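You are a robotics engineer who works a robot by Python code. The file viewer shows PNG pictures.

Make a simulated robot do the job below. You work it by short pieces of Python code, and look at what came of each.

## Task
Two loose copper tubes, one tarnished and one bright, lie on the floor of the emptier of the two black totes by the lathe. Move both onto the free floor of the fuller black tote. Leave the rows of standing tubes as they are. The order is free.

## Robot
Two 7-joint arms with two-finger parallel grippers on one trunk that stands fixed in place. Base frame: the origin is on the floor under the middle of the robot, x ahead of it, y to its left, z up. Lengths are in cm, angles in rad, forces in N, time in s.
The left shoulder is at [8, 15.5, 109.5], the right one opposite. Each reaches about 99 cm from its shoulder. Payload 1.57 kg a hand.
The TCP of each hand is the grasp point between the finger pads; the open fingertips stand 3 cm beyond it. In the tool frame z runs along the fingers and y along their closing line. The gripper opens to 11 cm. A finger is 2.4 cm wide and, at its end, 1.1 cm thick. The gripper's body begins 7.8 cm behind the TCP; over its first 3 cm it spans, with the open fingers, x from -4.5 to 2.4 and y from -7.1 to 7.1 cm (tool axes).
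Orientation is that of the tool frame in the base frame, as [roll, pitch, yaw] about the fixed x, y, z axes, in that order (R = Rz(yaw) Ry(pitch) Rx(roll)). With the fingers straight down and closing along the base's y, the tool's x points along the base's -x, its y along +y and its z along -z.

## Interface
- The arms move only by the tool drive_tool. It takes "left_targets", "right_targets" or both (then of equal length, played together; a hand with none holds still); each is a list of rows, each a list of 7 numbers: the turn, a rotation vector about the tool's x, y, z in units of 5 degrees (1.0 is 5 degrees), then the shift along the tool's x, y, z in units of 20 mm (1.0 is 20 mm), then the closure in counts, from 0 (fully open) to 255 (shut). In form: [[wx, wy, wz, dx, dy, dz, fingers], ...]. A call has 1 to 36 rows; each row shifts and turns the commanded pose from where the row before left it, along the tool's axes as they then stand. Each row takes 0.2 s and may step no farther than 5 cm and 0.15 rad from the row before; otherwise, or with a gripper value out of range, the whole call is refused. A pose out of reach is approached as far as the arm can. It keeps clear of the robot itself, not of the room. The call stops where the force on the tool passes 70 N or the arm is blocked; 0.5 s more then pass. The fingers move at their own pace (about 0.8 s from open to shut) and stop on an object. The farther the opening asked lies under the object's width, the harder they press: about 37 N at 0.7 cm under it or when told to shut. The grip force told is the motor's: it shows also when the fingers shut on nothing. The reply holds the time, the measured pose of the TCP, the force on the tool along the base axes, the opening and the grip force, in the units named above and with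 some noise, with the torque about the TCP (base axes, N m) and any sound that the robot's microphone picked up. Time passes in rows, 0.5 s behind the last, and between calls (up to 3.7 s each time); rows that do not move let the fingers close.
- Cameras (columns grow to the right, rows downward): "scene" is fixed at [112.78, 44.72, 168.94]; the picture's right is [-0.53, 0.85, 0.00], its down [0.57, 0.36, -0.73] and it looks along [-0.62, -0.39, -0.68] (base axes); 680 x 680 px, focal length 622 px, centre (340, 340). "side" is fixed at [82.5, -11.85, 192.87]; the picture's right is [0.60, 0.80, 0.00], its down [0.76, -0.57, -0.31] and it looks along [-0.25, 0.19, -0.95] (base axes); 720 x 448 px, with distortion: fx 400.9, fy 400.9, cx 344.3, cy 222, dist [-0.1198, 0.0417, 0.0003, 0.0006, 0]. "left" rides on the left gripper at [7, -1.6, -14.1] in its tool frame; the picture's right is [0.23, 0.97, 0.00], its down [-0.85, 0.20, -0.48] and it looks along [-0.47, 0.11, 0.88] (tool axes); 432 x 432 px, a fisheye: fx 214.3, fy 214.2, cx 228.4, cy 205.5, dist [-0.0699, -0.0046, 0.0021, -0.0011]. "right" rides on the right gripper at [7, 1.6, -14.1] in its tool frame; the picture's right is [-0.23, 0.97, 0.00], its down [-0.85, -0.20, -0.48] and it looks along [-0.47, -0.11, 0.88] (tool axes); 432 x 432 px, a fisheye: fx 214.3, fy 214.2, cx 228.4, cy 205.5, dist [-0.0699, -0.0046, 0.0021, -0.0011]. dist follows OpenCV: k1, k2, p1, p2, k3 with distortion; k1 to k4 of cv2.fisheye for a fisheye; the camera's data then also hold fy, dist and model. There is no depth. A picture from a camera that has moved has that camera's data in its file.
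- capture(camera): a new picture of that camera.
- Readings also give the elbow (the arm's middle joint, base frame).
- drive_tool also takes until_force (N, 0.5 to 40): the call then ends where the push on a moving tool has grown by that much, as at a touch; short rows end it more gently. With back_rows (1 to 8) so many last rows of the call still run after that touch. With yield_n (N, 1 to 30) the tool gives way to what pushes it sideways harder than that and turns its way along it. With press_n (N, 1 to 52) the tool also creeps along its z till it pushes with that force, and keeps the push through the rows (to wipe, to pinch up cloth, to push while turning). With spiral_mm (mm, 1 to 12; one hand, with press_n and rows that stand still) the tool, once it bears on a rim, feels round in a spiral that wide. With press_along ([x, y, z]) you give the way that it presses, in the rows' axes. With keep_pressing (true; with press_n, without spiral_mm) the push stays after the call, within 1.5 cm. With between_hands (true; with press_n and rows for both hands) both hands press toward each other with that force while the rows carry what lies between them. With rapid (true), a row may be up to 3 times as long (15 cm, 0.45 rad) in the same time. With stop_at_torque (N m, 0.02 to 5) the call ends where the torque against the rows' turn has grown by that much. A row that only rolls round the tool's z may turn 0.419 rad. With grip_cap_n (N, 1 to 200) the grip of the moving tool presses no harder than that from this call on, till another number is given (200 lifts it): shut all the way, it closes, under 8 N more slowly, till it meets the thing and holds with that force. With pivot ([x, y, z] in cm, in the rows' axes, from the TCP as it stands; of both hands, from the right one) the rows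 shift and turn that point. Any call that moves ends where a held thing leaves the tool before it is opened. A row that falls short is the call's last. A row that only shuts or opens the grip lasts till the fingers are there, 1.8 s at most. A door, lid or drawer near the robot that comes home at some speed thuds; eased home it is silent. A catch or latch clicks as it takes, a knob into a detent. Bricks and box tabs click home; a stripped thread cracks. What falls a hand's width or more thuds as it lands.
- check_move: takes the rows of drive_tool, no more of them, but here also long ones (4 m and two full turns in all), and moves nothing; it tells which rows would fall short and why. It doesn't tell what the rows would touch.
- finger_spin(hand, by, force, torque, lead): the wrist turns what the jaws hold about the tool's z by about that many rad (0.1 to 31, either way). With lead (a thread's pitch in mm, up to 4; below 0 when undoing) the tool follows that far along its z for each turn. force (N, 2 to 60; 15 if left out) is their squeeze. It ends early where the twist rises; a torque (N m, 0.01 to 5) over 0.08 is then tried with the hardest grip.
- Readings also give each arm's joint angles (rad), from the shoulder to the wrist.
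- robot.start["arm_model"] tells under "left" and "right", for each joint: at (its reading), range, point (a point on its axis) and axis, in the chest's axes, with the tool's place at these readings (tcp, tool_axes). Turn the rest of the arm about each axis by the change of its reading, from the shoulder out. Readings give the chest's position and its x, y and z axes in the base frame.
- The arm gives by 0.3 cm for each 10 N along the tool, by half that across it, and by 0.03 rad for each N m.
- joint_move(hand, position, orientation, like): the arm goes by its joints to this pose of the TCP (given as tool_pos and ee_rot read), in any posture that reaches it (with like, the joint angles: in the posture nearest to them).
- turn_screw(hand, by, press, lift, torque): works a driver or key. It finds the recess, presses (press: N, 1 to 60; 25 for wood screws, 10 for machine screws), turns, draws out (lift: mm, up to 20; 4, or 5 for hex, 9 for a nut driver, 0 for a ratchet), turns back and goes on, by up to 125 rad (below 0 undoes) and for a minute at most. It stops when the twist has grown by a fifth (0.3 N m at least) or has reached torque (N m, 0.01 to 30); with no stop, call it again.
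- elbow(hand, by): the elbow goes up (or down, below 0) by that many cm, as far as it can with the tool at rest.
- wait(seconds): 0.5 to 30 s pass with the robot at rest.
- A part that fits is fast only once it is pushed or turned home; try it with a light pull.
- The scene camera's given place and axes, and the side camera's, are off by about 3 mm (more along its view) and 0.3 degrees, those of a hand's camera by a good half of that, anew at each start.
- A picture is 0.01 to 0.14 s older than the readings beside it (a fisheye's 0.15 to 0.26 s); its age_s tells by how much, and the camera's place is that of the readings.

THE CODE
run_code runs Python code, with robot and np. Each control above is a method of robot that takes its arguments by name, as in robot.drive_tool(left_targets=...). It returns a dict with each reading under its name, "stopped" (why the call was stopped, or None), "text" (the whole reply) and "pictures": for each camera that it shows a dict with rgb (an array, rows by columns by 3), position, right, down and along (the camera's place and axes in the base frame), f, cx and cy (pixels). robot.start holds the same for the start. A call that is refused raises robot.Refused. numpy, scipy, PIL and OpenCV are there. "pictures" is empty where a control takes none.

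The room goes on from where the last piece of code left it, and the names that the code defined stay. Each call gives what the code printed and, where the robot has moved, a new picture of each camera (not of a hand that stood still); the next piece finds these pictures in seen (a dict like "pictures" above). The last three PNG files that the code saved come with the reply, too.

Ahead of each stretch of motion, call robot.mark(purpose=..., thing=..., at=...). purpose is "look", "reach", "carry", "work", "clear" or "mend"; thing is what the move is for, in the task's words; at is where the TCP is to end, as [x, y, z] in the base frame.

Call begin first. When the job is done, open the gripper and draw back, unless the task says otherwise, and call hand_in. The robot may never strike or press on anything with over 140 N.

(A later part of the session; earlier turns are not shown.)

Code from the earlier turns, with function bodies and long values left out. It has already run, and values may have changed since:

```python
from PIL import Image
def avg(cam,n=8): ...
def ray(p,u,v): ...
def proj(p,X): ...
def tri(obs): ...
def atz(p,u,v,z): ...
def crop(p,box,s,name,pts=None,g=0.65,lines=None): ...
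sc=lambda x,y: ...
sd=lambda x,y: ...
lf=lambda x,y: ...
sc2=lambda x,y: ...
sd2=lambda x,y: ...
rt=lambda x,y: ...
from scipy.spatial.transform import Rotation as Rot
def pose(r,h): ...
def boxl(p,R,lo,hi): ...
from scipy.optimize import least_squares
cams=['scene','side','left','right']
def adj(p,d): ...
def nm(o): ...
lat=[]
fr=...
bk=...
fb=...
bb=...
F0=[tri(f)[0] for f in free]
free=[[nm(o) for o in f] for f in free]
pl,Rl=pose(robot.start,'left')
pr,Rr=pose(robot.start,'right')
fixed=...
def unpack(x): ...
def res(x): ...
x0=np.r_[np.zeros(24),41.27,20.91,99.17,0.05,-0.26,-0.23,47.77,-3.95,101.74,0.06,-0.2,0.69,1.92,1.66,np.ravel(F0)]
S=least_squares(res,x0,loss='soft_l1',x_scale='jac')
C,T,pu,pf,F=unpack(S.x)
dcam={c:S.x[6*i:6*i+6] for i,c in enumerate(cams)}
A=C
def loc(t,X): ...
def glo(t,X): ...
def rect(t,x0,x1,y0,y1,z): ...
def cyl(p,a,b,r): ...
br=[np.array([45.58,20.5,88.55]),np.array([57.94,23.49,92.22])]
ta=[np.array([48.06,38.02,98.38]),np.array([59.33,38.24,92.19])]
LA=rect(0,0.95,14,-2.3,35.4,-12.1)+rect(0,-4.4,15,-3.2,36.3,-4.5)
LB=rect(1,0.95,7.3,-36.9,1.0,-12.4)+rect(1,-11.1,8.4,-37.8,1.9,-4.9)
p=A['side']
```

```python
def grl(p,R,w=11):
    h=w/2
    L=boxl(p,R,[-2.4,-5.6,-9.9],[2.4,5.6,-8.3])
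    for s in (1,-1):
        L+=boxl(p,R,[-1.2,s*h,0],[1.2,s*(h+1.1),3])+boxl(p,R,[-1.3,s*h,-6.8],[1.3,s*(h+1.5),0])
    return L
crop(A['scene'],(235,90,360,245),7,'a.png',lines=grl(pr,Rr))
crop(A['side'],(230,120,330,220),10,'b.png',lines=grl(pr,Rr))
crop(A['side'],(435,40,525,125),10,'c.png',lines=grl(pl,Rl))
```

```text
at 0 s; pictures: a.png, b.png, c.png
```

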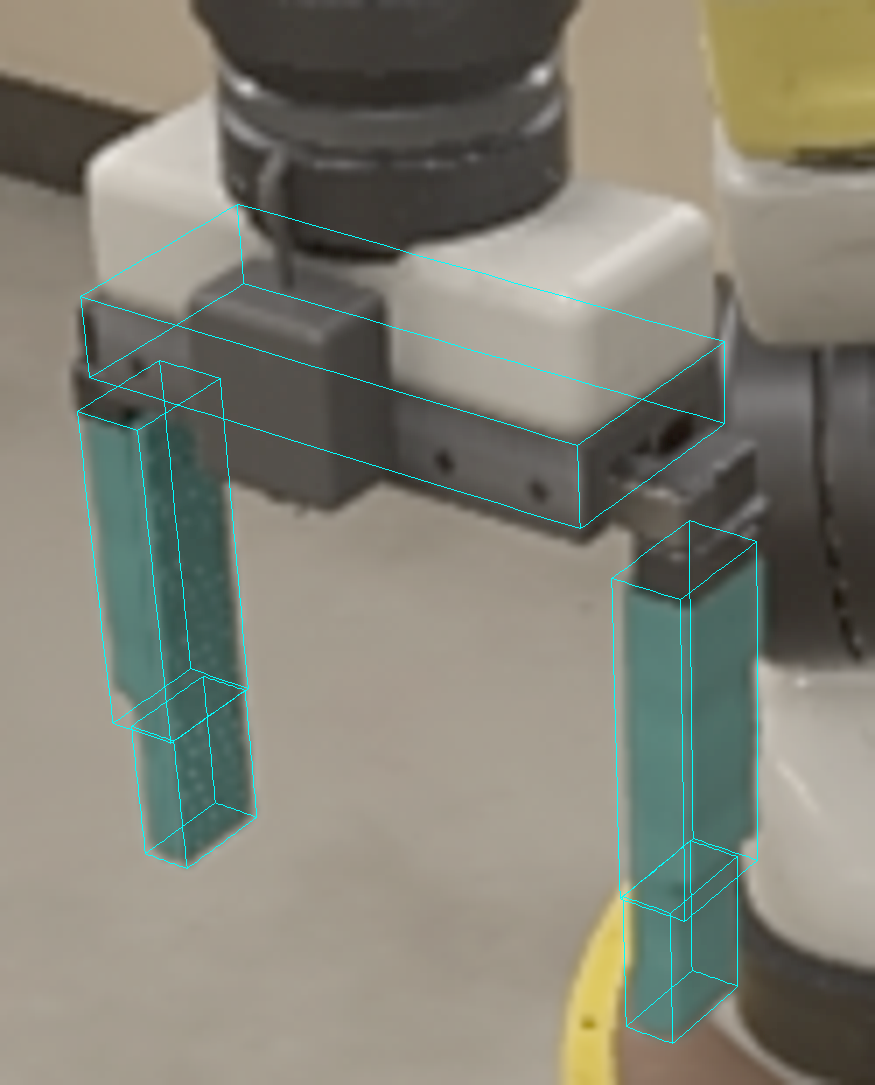

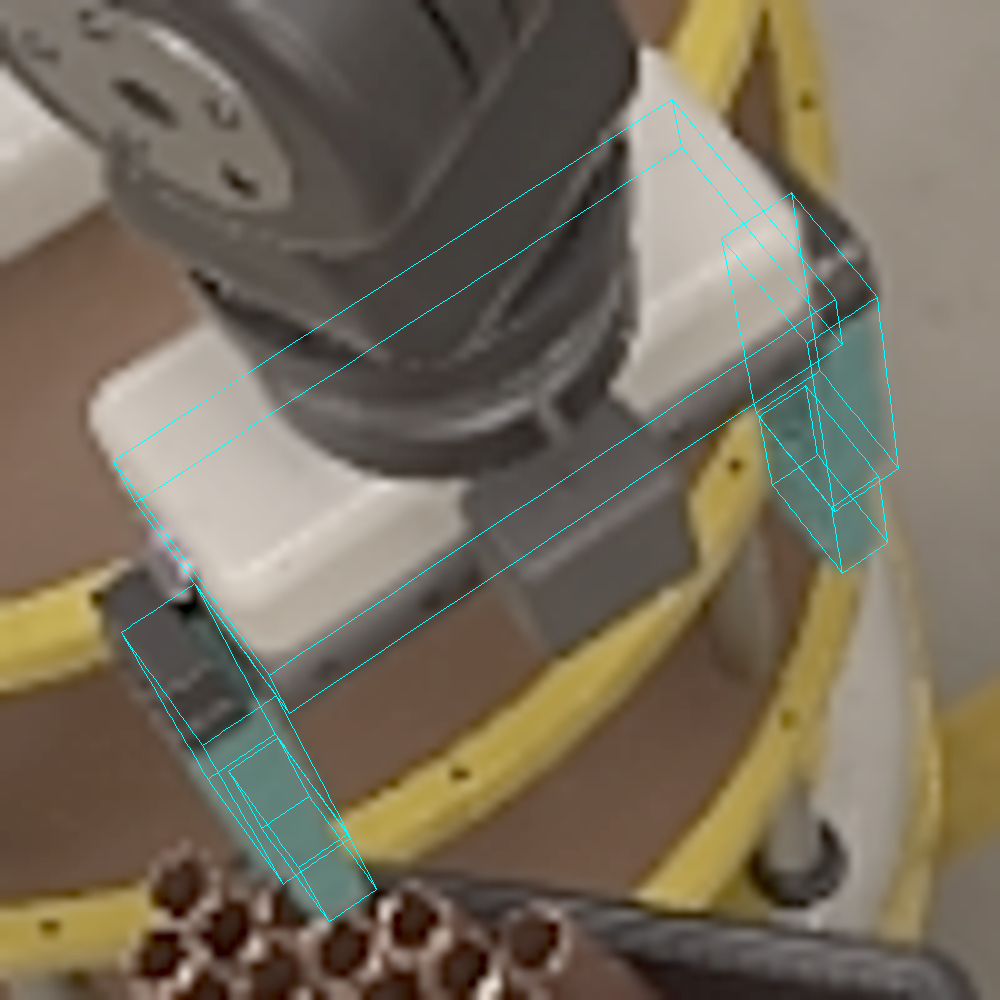

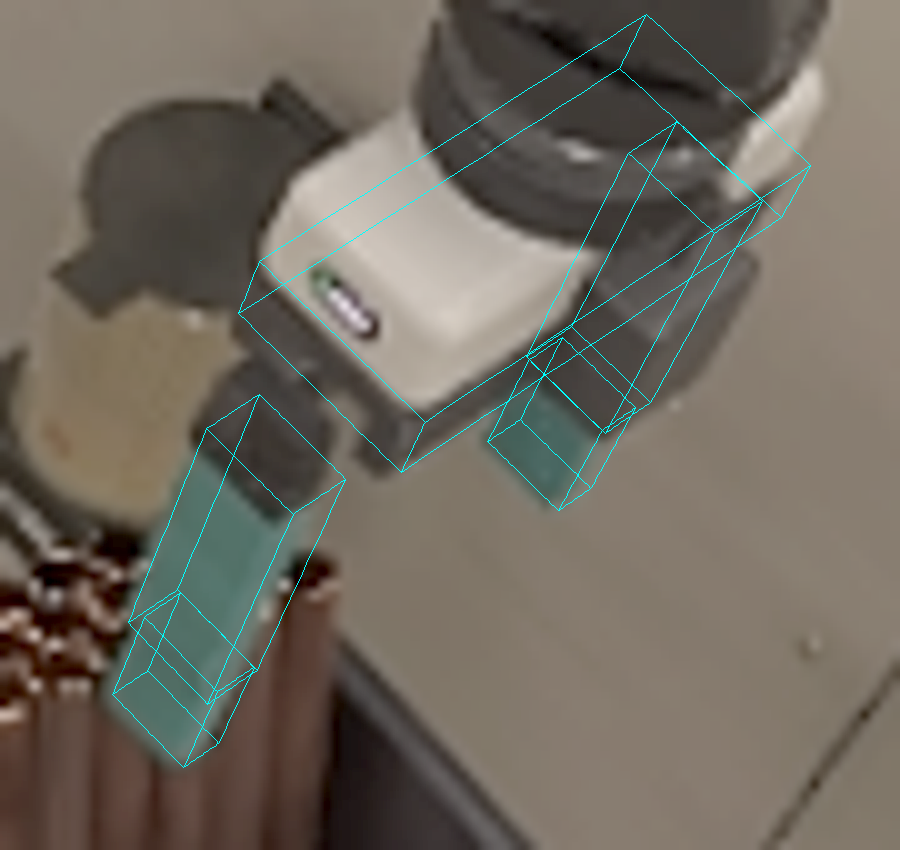

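```python
def arcs(t,ii,z,r=0.95):
    L=[]
    th=np.linspace(-1.3,1.3,7)
    for i in ii:
        c=[glo(t,[r*np.cos(a),i*pu+r*np.sin(a),z]) for a in th];L+=[(c[k],c[k+1]) for k in range(6)]
    return L
crop(A['scene'],(420,380,650,560),5,'a.png',lines=arcs(0,range(0,19,2),-12.5),g=0.55)
crop(A['side'],(230,200,340,395),6,'b.png',lines=arcs(1,range(-19,1,2),-12.5),g=0.55)
crop(A['right'],(150,95,275,255),7,'c.png',lines=arcs(1,range(-19,1,2),-12.5),g=0.55)
```

```text
at 0 s; pictures: a.png, b.png, c.png
```

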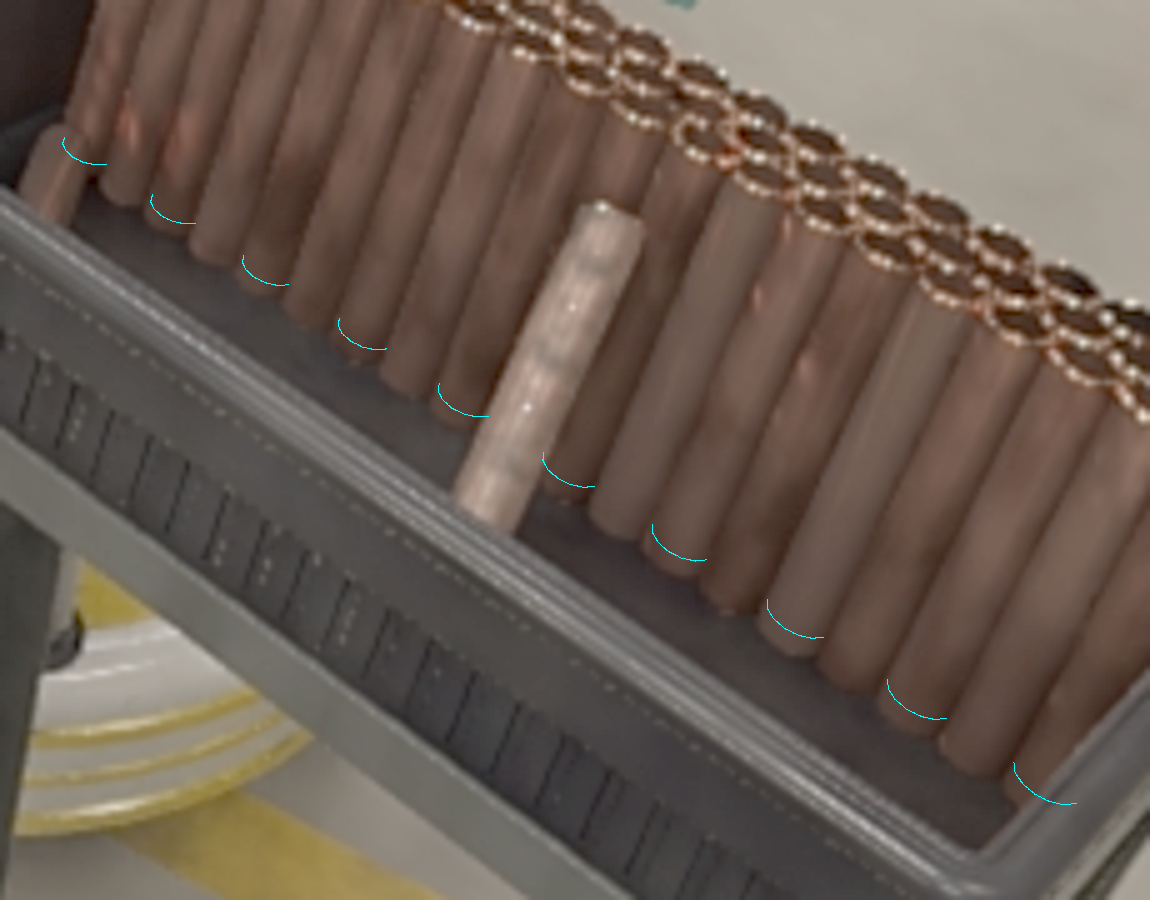

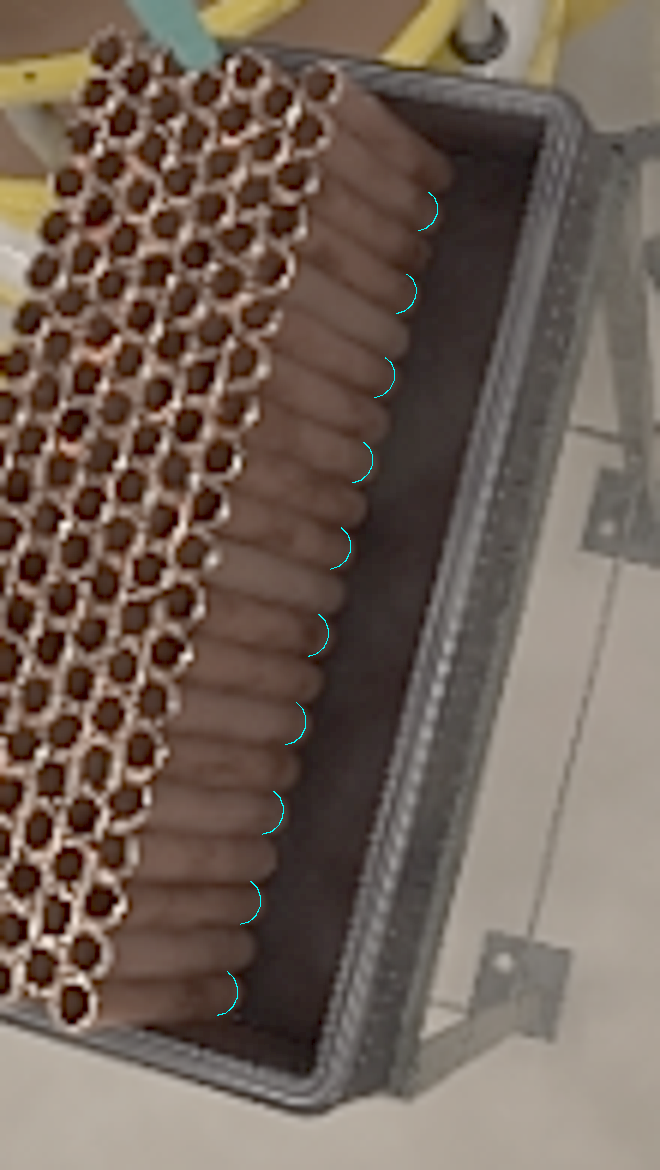

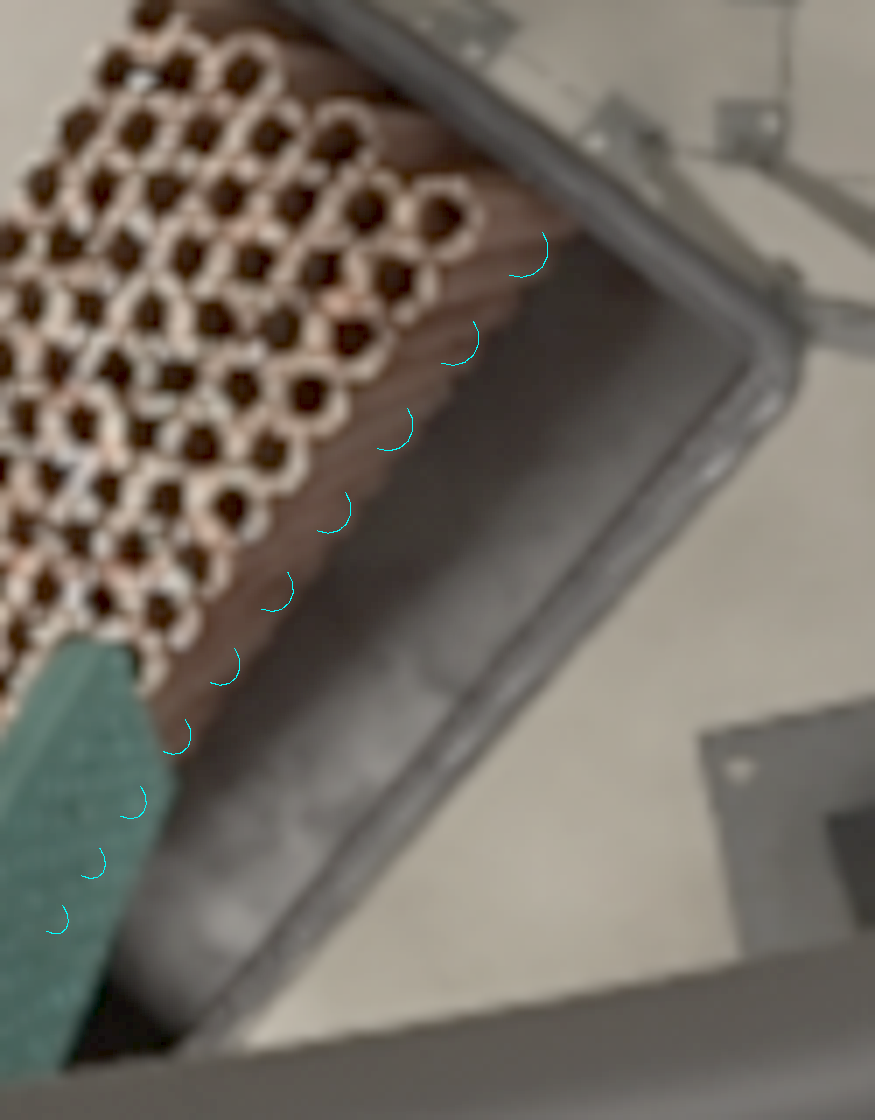

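```python
def mosaic(items,name,W=520):
    ims=[]
    for p,X,hw,L in items:
        u,v=proj(p,X)[0];box=(int(u-hw),int(v-hw),int(u-hw)+2*hw,int(v-hw)+2*hw)
        crop(p,box,W/(2*hw),'/tmp/t.bmp',lines=L,g=0.55);ims.append(np.array(Image.open('/tmp/t.bmp').resize((W,W))));print(box,W/(2*hw))
    if len(ims)%2: ims.append(ims[0]*0)
    Image.fromarray(np.vstack([np.hstack(ims[i:i+2]) for i in range(0,len(ims),2)])).save(name)
mosaic([(A[c],np.mean(br,0),h,None) for c,h in zip(cams,[40,20,40,40])],'a.png',560)
mosaic([(A[c],np.mean(br,0),h,cyl(A[c],*br,0.75)) for c,h in zip(cams,[40,20,40,40])],'b.png',560)
mosaic([(A[c],np.mean(ta,0),h,cyl(A[c],*ta,0.95)) for c,h in zip(cams,[56,28,40,28])],'c.png',560)
```

```text
(386, 387, 466, 467) 7.0
(355, 164, 395, 204) 14.0
(87, 62, 167, 142) 7.0
(287, 79, 367, 159) 7.0
(386, 387, 466, 467) 7.0
(355, 164, 395, 204) 14.0
(87, 62, 167, 142) 7.0
(287, 79, 367, 159) 7.0
(468, 406, 580, 518) 5.0
(399, 121, 455, 177) 10.0
(153, 82, 233, 162) 7.0
(357, 99, 413, 155) 10.0
at 0 s; pictures: a.png, b.png, c.png
```

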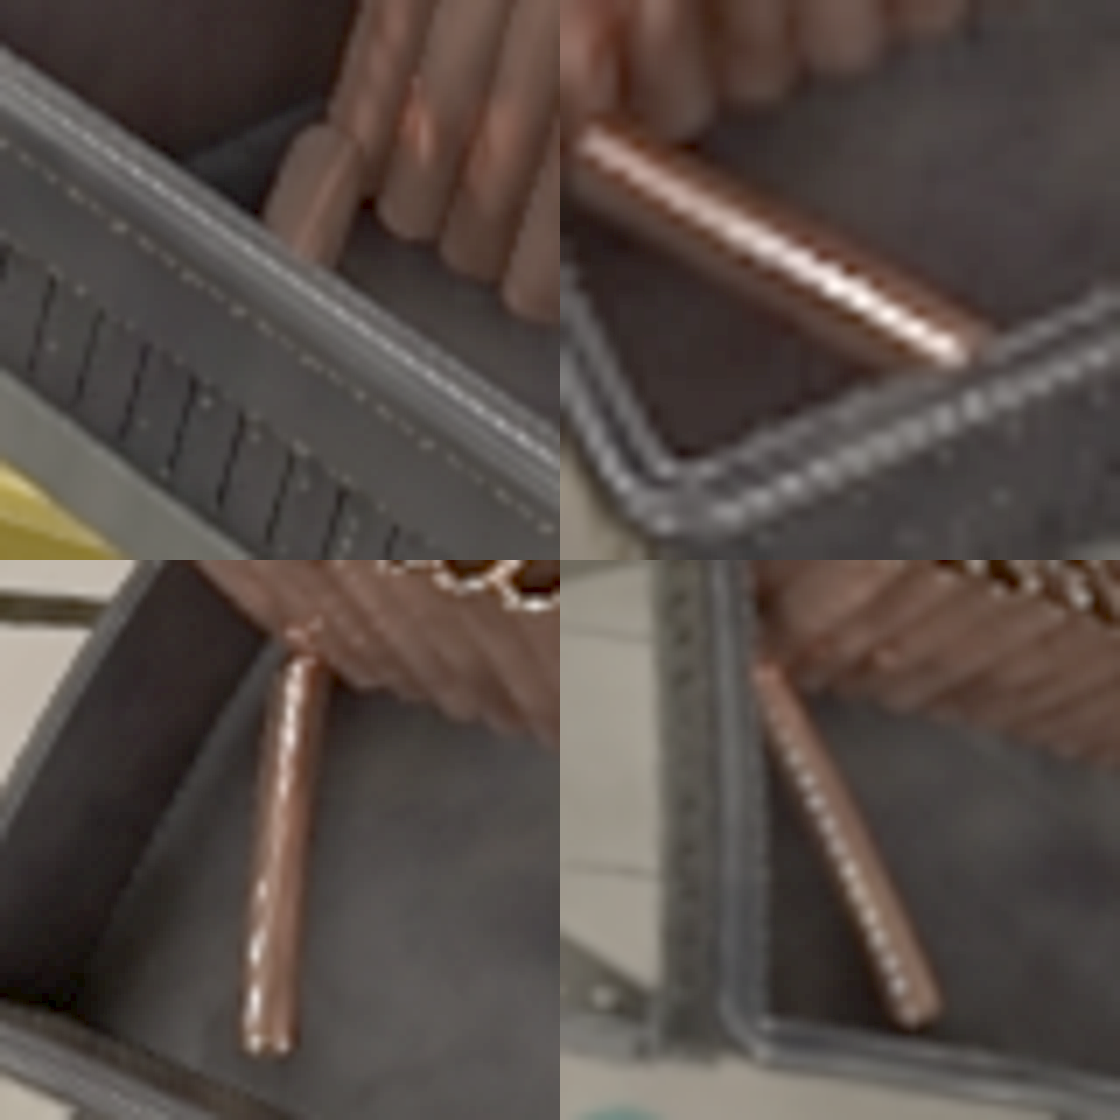

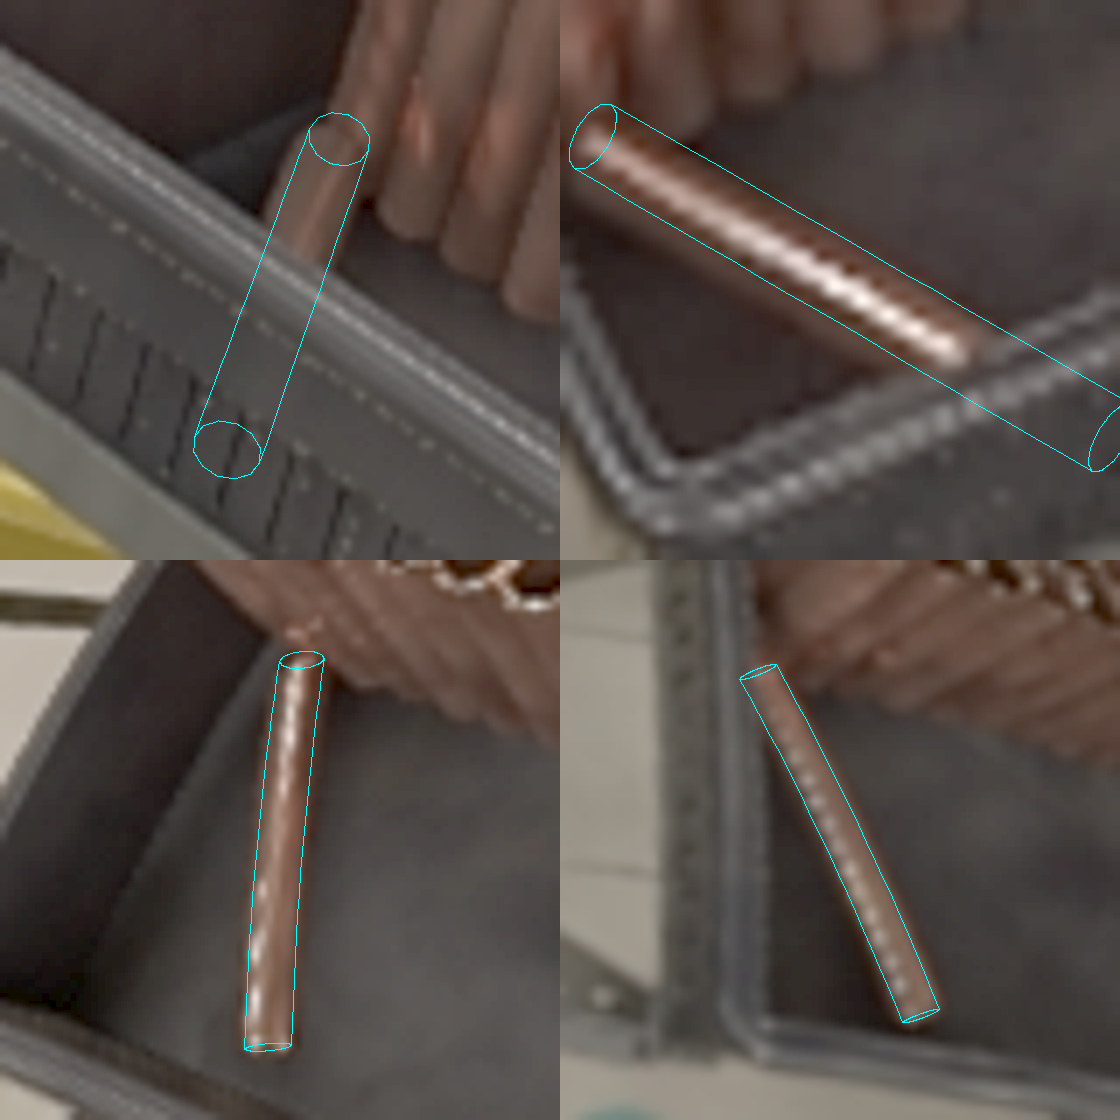

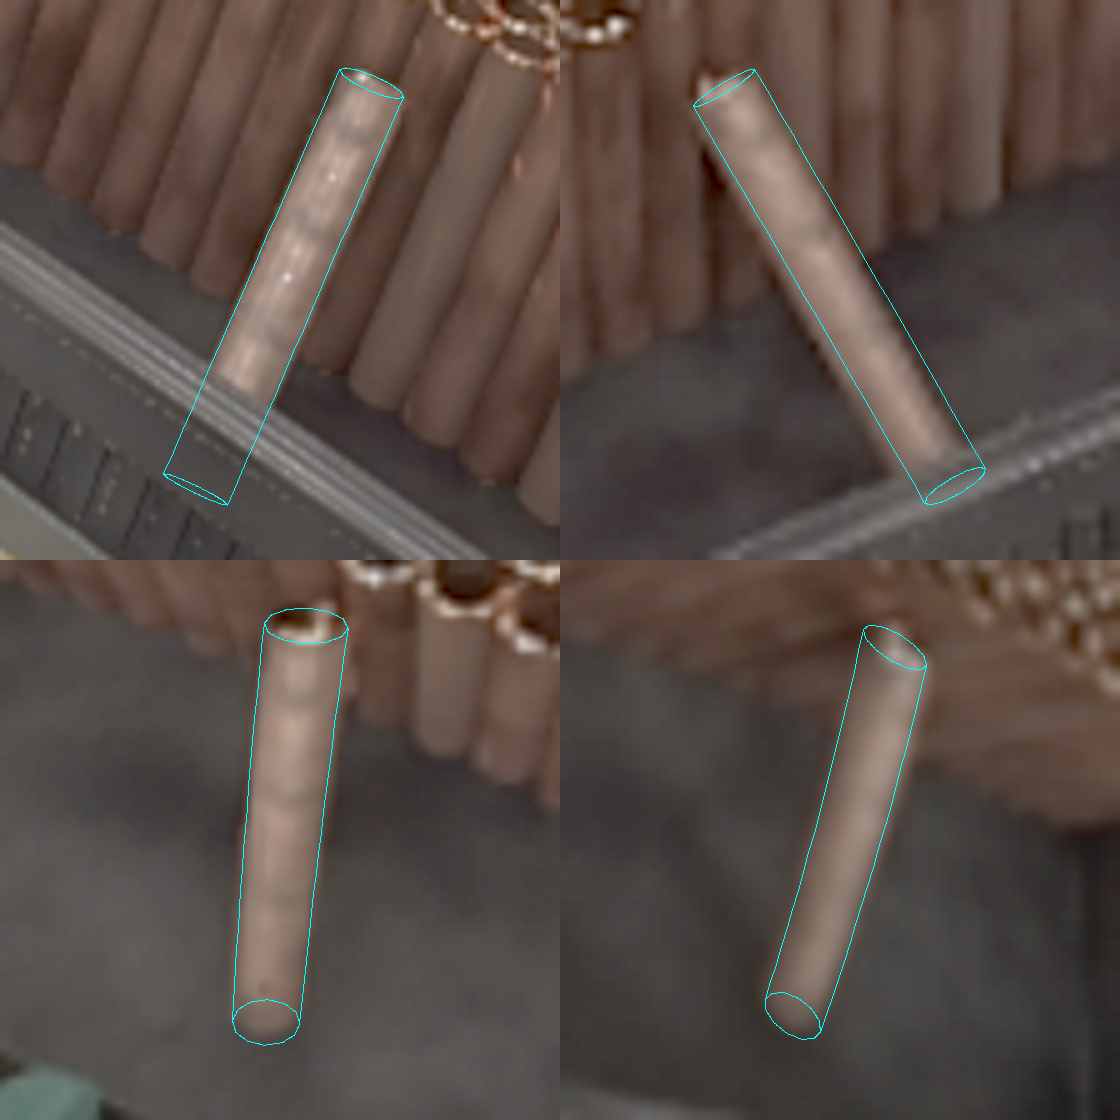

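```python
b0=tri([(A['scene'],386+328/7,387+156/7),(A['side'],355+25/14,164+152/14),(A['left'],87+302/7,62+100/7),(A['right'],287+196/7,79+112/7)])
b1=tri([(A['left'],87+268/7,62+487/7),(A['right'],287+357/7,79+456/7)])
print(b0,b1,loc(0,b0[0]),loc(0,b1[0]),np.linalg.norm(b0[0]-b1[0]))
br=[b0[0],b1[0]]
from scipy.spatial.transform import Slerp
from scipy.interpolate import BSpline
un=lambda v:np.array(v,float)/np.linalg.norm(v)
cnt=lambda w:float(np.clip(255*(1-w/11),0,255))
def torows(p0,R0,ps,Rs,gs):
    rows=[];p=np.array(p0,float);R=R0
    for q,Q,g in zip(ps,Rs,gs):
        rows.append([float(t) for t in np.r_[Rot.from_matrix(R.T@Q).as_rotvec()/np.radians(5),R.T@(q-p)/2,g]]);p,R=q,Q
    return rows
def ease(t): return 0.5-0.5*np.cos(np.pi*np.clip(t,0,1))
def path(pts,R0,R1,n,g0,g1,rs=(0,1),gsp=(0,1)):
    pts=np.array(pts,float);k=min(2,len(pts)-1)
    kn=np.r_[[0]*k,np.linspace(0,1,len(pts)-k+1),[1]*k]
    c=BSpline(kn,pts,k)(np.linspace(0,1,400));s=np.r_[0,np.cumsum(np.linalg.norm(np.diff(c,axis=0),axis=1))];s/=s[-1]
    e=ease(np.arange(1,n+1)/n)
    ps=np.stack([np.interp(e,s,c[:,i]) for i in range(3)],1)
    Rs=Slerp([0,1],Rot.from_matrix([R0,R1]))(np.clip((e-rs[0])/(rs[1]-rs[0]),0,1)).as_matrix()
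    gs=g0+(g1-g0)*np.clip((e-gsp[0])/(gsp[1]-gsp[0]),0,1)
    return ps,Rs,gs
def grasp(back,front,s,ang,depth=0.55):
    # s: cm from back end; ang: angle by which the back end lies deeper along tool z
    d=un(back-front);y=un(np.cross([0,0,-1],d));z=np.cross(d,y)
    R=np.stack([d,y,z],1)@Rot.from_rotvec([0,ang,0]).as_matrix()
    g=back-d*s
    return g-R[:,2]*(3-depth),R
G,RG=grasp(*br,9.8,np.radians(10));print(G,RG,(br[0]-G)@RG,(br[1]-G)@RG)
pre=G-RG[:,2]*9
ps,Rs,gs=path([pr,G-RG[:,2]*22+[0,-2,0],pre],Rr,RG,14,0,cnt(4.5),rs=(0,0.9),gsp=(0,0.8))
rows=torows(pr,Rr,ps,Rs,gs);print(ps)
print(robot.check_move(right_targets=rows)['text'])
for s in (1,-1):
  for x in (1.2,-1.2): print(loc(0,G+RG@[x,s*3.35,3]),loc(0,G+RG@[x,s*3.75,-6]))
print(loc(0,G+RG@[-4.5,0,-7.5]),loc(0,G+RG@[2.4,5.6,-7.8]))
```

```text
(array([45.63, 20.38, 88.12]), [0.18, 0.08, 0.11, 0.2]) (array([57.97, 23.4 , 92.05]), [0.0, 0.0]) [  1.27  -0.18 -11.86] [ 13.05   5.98 -11.47] 13.29815400722972
[54.426 22.533 93.447] [[-0.964 -0.238  0.122]
 [-0.236  0.971  0.03 ]
 [-0.125  0.    -0.992]] [9.651 0.    4.152] [-3.445  0.     1.843]
[[ 51.269  -1.773 123.39 ]
 [ 51.297  -0.607 122.938]
 [ 51.346   1.258 122.177]
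 [ 51.422   3.706 121.094]
 [ 51.529   6.582 119.678]
 [ 51.674   9.691 117.921]
 [ 51.86   12.814 115.83 ]
 [ 52.09   15.714 113.444]
 [ 52.357  18.167 110.86 ]
 [ 52.641  20.013 108.257]
 [ 52.913  21.217 105.882]
 [ 53.136  21.883 103.995]
 [ 53.282  22.183 102.789]
 [ 53.332  22.265 102.376]]
every row is in reach
[  7.26   6.75 -11.71] [ 8.51  7.17 -2.8 ]
[  9.35   7.88 -12.06] [10.6   8.3  -3.15]
[ 10.37   0.83 -12.17] [11.99  0.55 -3.31]
[ 12.46   1.96 -12.52] [14.08  1.68 -3.66]
[15.45  6.55 -2.4 ] [ 6.89  8.26 -0.72]
at 0 s; pictures: scene, side
```

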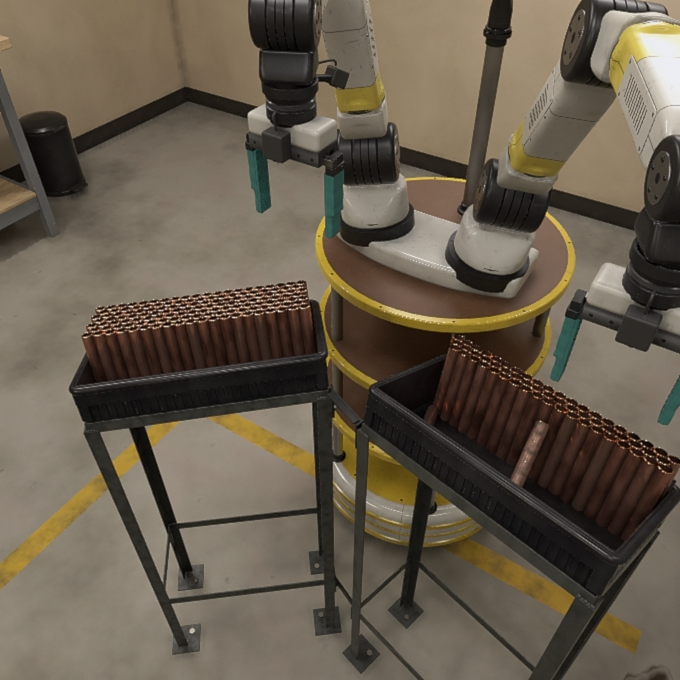

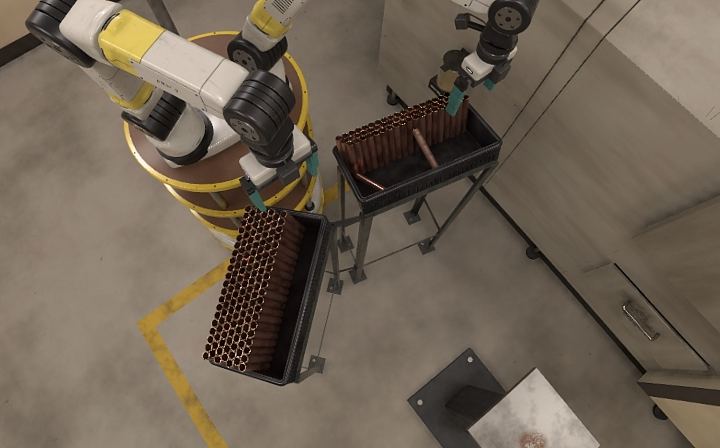

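```python
def grasp(back,front,s,ang,depth=0.55,down=(0,0,-1)):
    d=un(back-front);y=un(np.cross(down,d));z=np.cross(d,y)
    R=np.stack([d,y,z],1)@Rot.from_rotvec([0,ang,0]).as_matrix()
    return back-d*s-R[:,2]*(3-depth),R
nA=T[0][1][:,2];nB=T[1][1][:,2]
G,RG=grasp(*br,9.3,np.radians(10),down=-nA)
for s in (1,-1):
  for x in (1.2,-1.2): print(loc(0,G+RG@[x,s*3.1,3]),loc(0,G+RG@[x,s*3.5,-6]))
pre=G-RG[:,2]*8
ps,Rs,gs=path([pr,G-RG[:,2]*21+[0,-2,0],pre],Rr,RG,14,0,cnt(4.0),rs=(0,0.9),gsp=(0,0.8))
robot.mark(purpose='reach',thing='bright copper tube',at=[float(t) for t in G])
r=robot.drive_tool(right_targets=torows(pr,Rr,ps,Rs,gs));print(r['text']);print(pre,Rot.from_matrix(RG).as_euler('xyz'))
def look(cs): return {c:adj(avg(c,6),dcam[c]) for c in cs}
B=look(['right','scene','left'])
p=B['right'];crop(p,(110,40,350,280),4,'a.png',lines=cyl(p,*br,0.95)+arcs(0,range(0,8),0))
pp,RR=pose(r,'right')
crop(B['scene'],(340,240,520,460),5,'b.png',lines=grl(pp,RR,r['right_width']))
```

```text
[  6.94   6.29 -11.96] [ 7.91  7.25 -3.05]
[  9.05   7.39 -12.3 ] [10.02  8.35 -3.4 ]
[  9.82   0.79 -11.96] [11.16  1.04 -3.05]
[ 11.92   1.9  -12.3 ] [13.26  2.15 -3.4 ]
time: 3.9
left_tool_pos: [55.58, 44.78, 118.48]
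left_ee_rot: [-3.139, -0.002, -3.141]
left_contact_force: [-0.5, 0.5, -0.6]
left_moment: [-0.02, -0.01, 0.0]
left_width: 10.99
left_gripper_force: 0.1
left_joint angles: [0.426, 0.37, -0.049, 1.237, -0.124, 1.463, -0.463]
left_elbow: [24.11, 28.65, 142.99]
right_tool_pos: [52.94, 22.68, 101.09]
right_ee_rot: [-3.075, 0.13, -2.918]
right_contact_force: [0.2, 0.0, 0.0]
right_moment: [-0.02, 0.02, 0.01]
right_width: 3.99
right_gripper_force: 0.1
right_joint angles: [-0.737, 0.696, 0.072, 1.529, -0.344, 0.983, 0.761]
right_elbow: [28.58, -1.09, 139.62]
right joints allow a turn about the tool's z of: [2.793, -4.189]
chest position: [8.35, 0.17, 109.51]
chest axes: [[1.0, 0.0, -0.0031], [0.0, 1.0, -0.0015], [0.0031, 0.0015, 1.0]]
[ 52.83   22.863 101.213] [-3.076  0.126 -2.913]
at 4 s; pictures: scene, right, side, a.png, b.png
```

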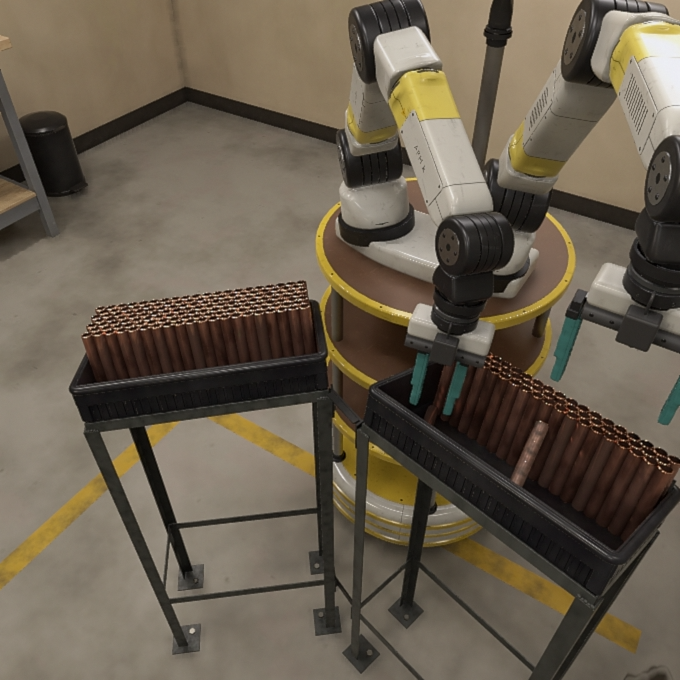

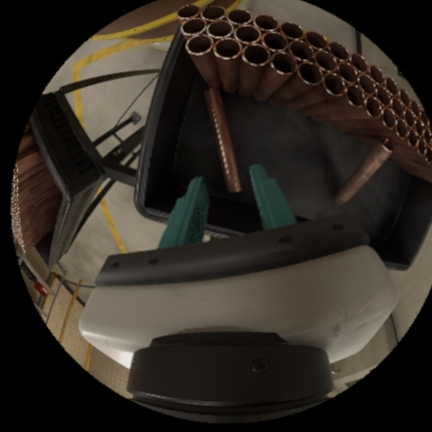

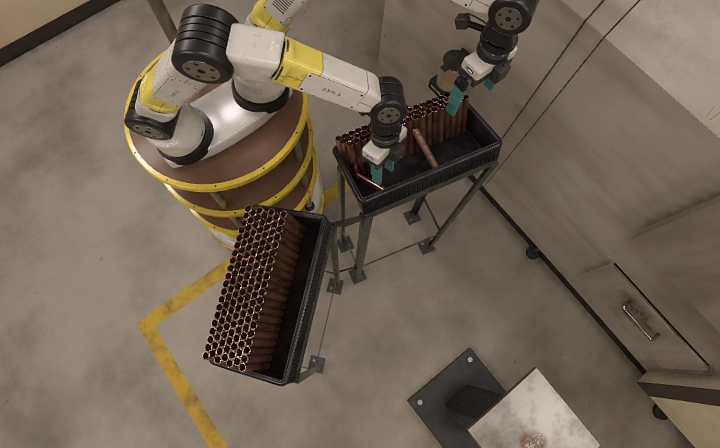

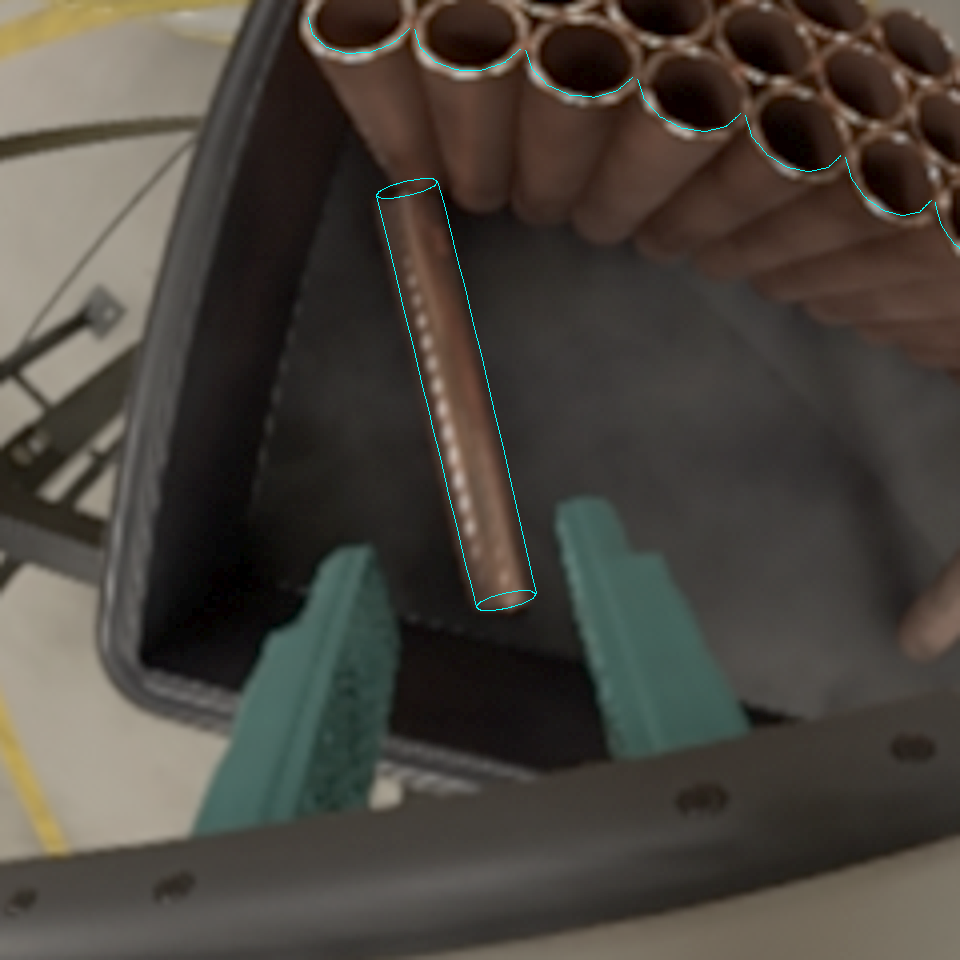

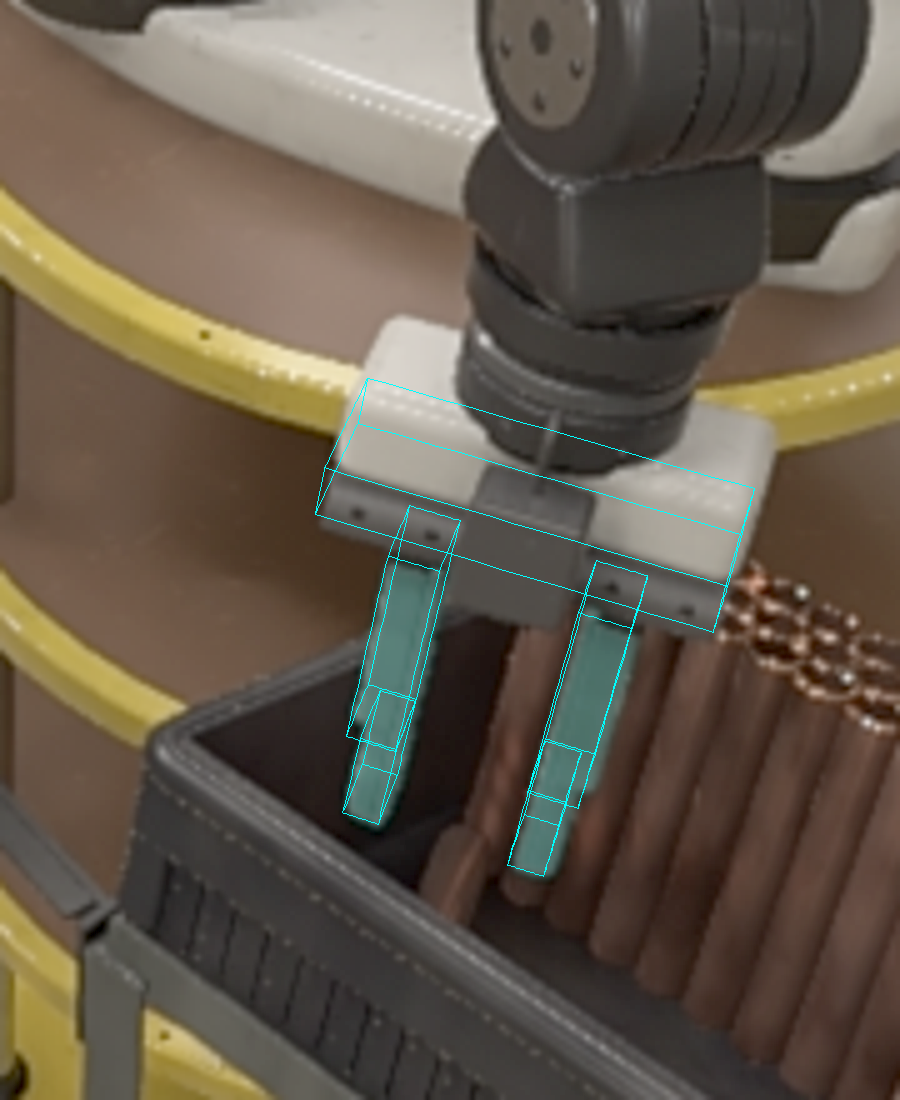

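```python
g=cnt(4.0)
r=robot.drive_tool(right_targets=[[0,0,0,0,0,d/2,g] for d in [1.5,1.5,1.5,1.5,1.0,0.55,0.3]],until_force=6);print(r['text'])
if not r['stopped']:
    r=robot.drive_tool(right_targets=[[0,0,0,0,0,0,255]]);print(r['text'])
print(G)
B=look(['right','left'])
p=B['right'];crop(p,(110,40,350,280),4,'a.png',lines=cyl(p,*br,0.95))
p=B['left'];crop(p,(60,30,200,170),6,'b.png',lines=cyl(p,*br,0.95))
```

```text
time: 7.5
left_tool_pos: [55.58, 44.79, 118.47]
left_ee_rot: [-3.139, -0.002, -3.141]
left_contact_force: [0.5, 0.3, 0.3]
left_moment: [0.02, -0.01, -0.02]
left_width: 10.99
left_gripper_force: 0.1
left_joint angles: [0.426, 0.37, -0.049, 1.237, -0.126, 1.461, -0.463]
left_elbow: [24.11, 28.65, 142.99]
right_tool_pos: [54.03, 22.41, 93.44]
right_ee_rot: [-3.075, 0.13, -2.918]
right_contact_force: [0.1, -0.3, 0.7]
right_moment: [-0.02, 0.0, -0.01]
right_width: 3.99
right_gripper_force: 0.1
right_joint angles: [-0.724, 0.806, 0.042, 1.574, -0.372, 0.826, 0.782]
right_elbow: [31.03, 1.02, 136.88]
right joints allow a turn about the tool's z of: [2.793, -4.189]
chest position: [8.36, 0.18, 109.51]
chest axes: [[1.0, 0.0, -0.0032], [0.0, 1.0, -0.0016], [0.0032, 0.0016, 1.0]]
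time: 8.5
left_tool_pos: [55.58, 44.79, 118.48]
left_ee_rot: [-3.139, -0.002, -3.141]
left_contact_force: [0.1, -0.1, 0.5]
left_mean force: [0.11, 0.17, 0.19]
left_moment: [0.01, 0.0, -0.01]
left_width: 10.99
left_gripper_force: 0.0
left_joint angles: [0.426, 0.37, -0.049, 1.237, -0.126, 1.461, -0.463]
left_elbow: [24.11, 28.65, 142.99]
right_tool_pos: [53.88, 22.54, 93.46]
right_ee_rot: [-3.074, 0.127, -2.916]
right_contact_force: [-0.7, -0.6, 0.0]
right_mean force: [0.05, -0.04, 0.41]
right_moment: [0.01, -0.04, -0.04]
right_width: 1.83
right_gripper_force: 37.0
right_joint angles: [-0.724, 0.806, 0.042, 1.573, -0.37, 0.827, 0.784]
right_elbow: [31.02, 0.95, 136.45]
right joints allow a turn about the tool's z of: [2.793, -4.189]
chest position: [8.36, 0.17, 109.51]
chest axes: [[1.0, 0.0, -0.0032], [0.0, 1.0, -0.0016], [0.0032, 0.0016, 1.0]]
[53.925 22.579 93.294]
at 8 s; pictures: scene, right, side, a.png, b.png
```

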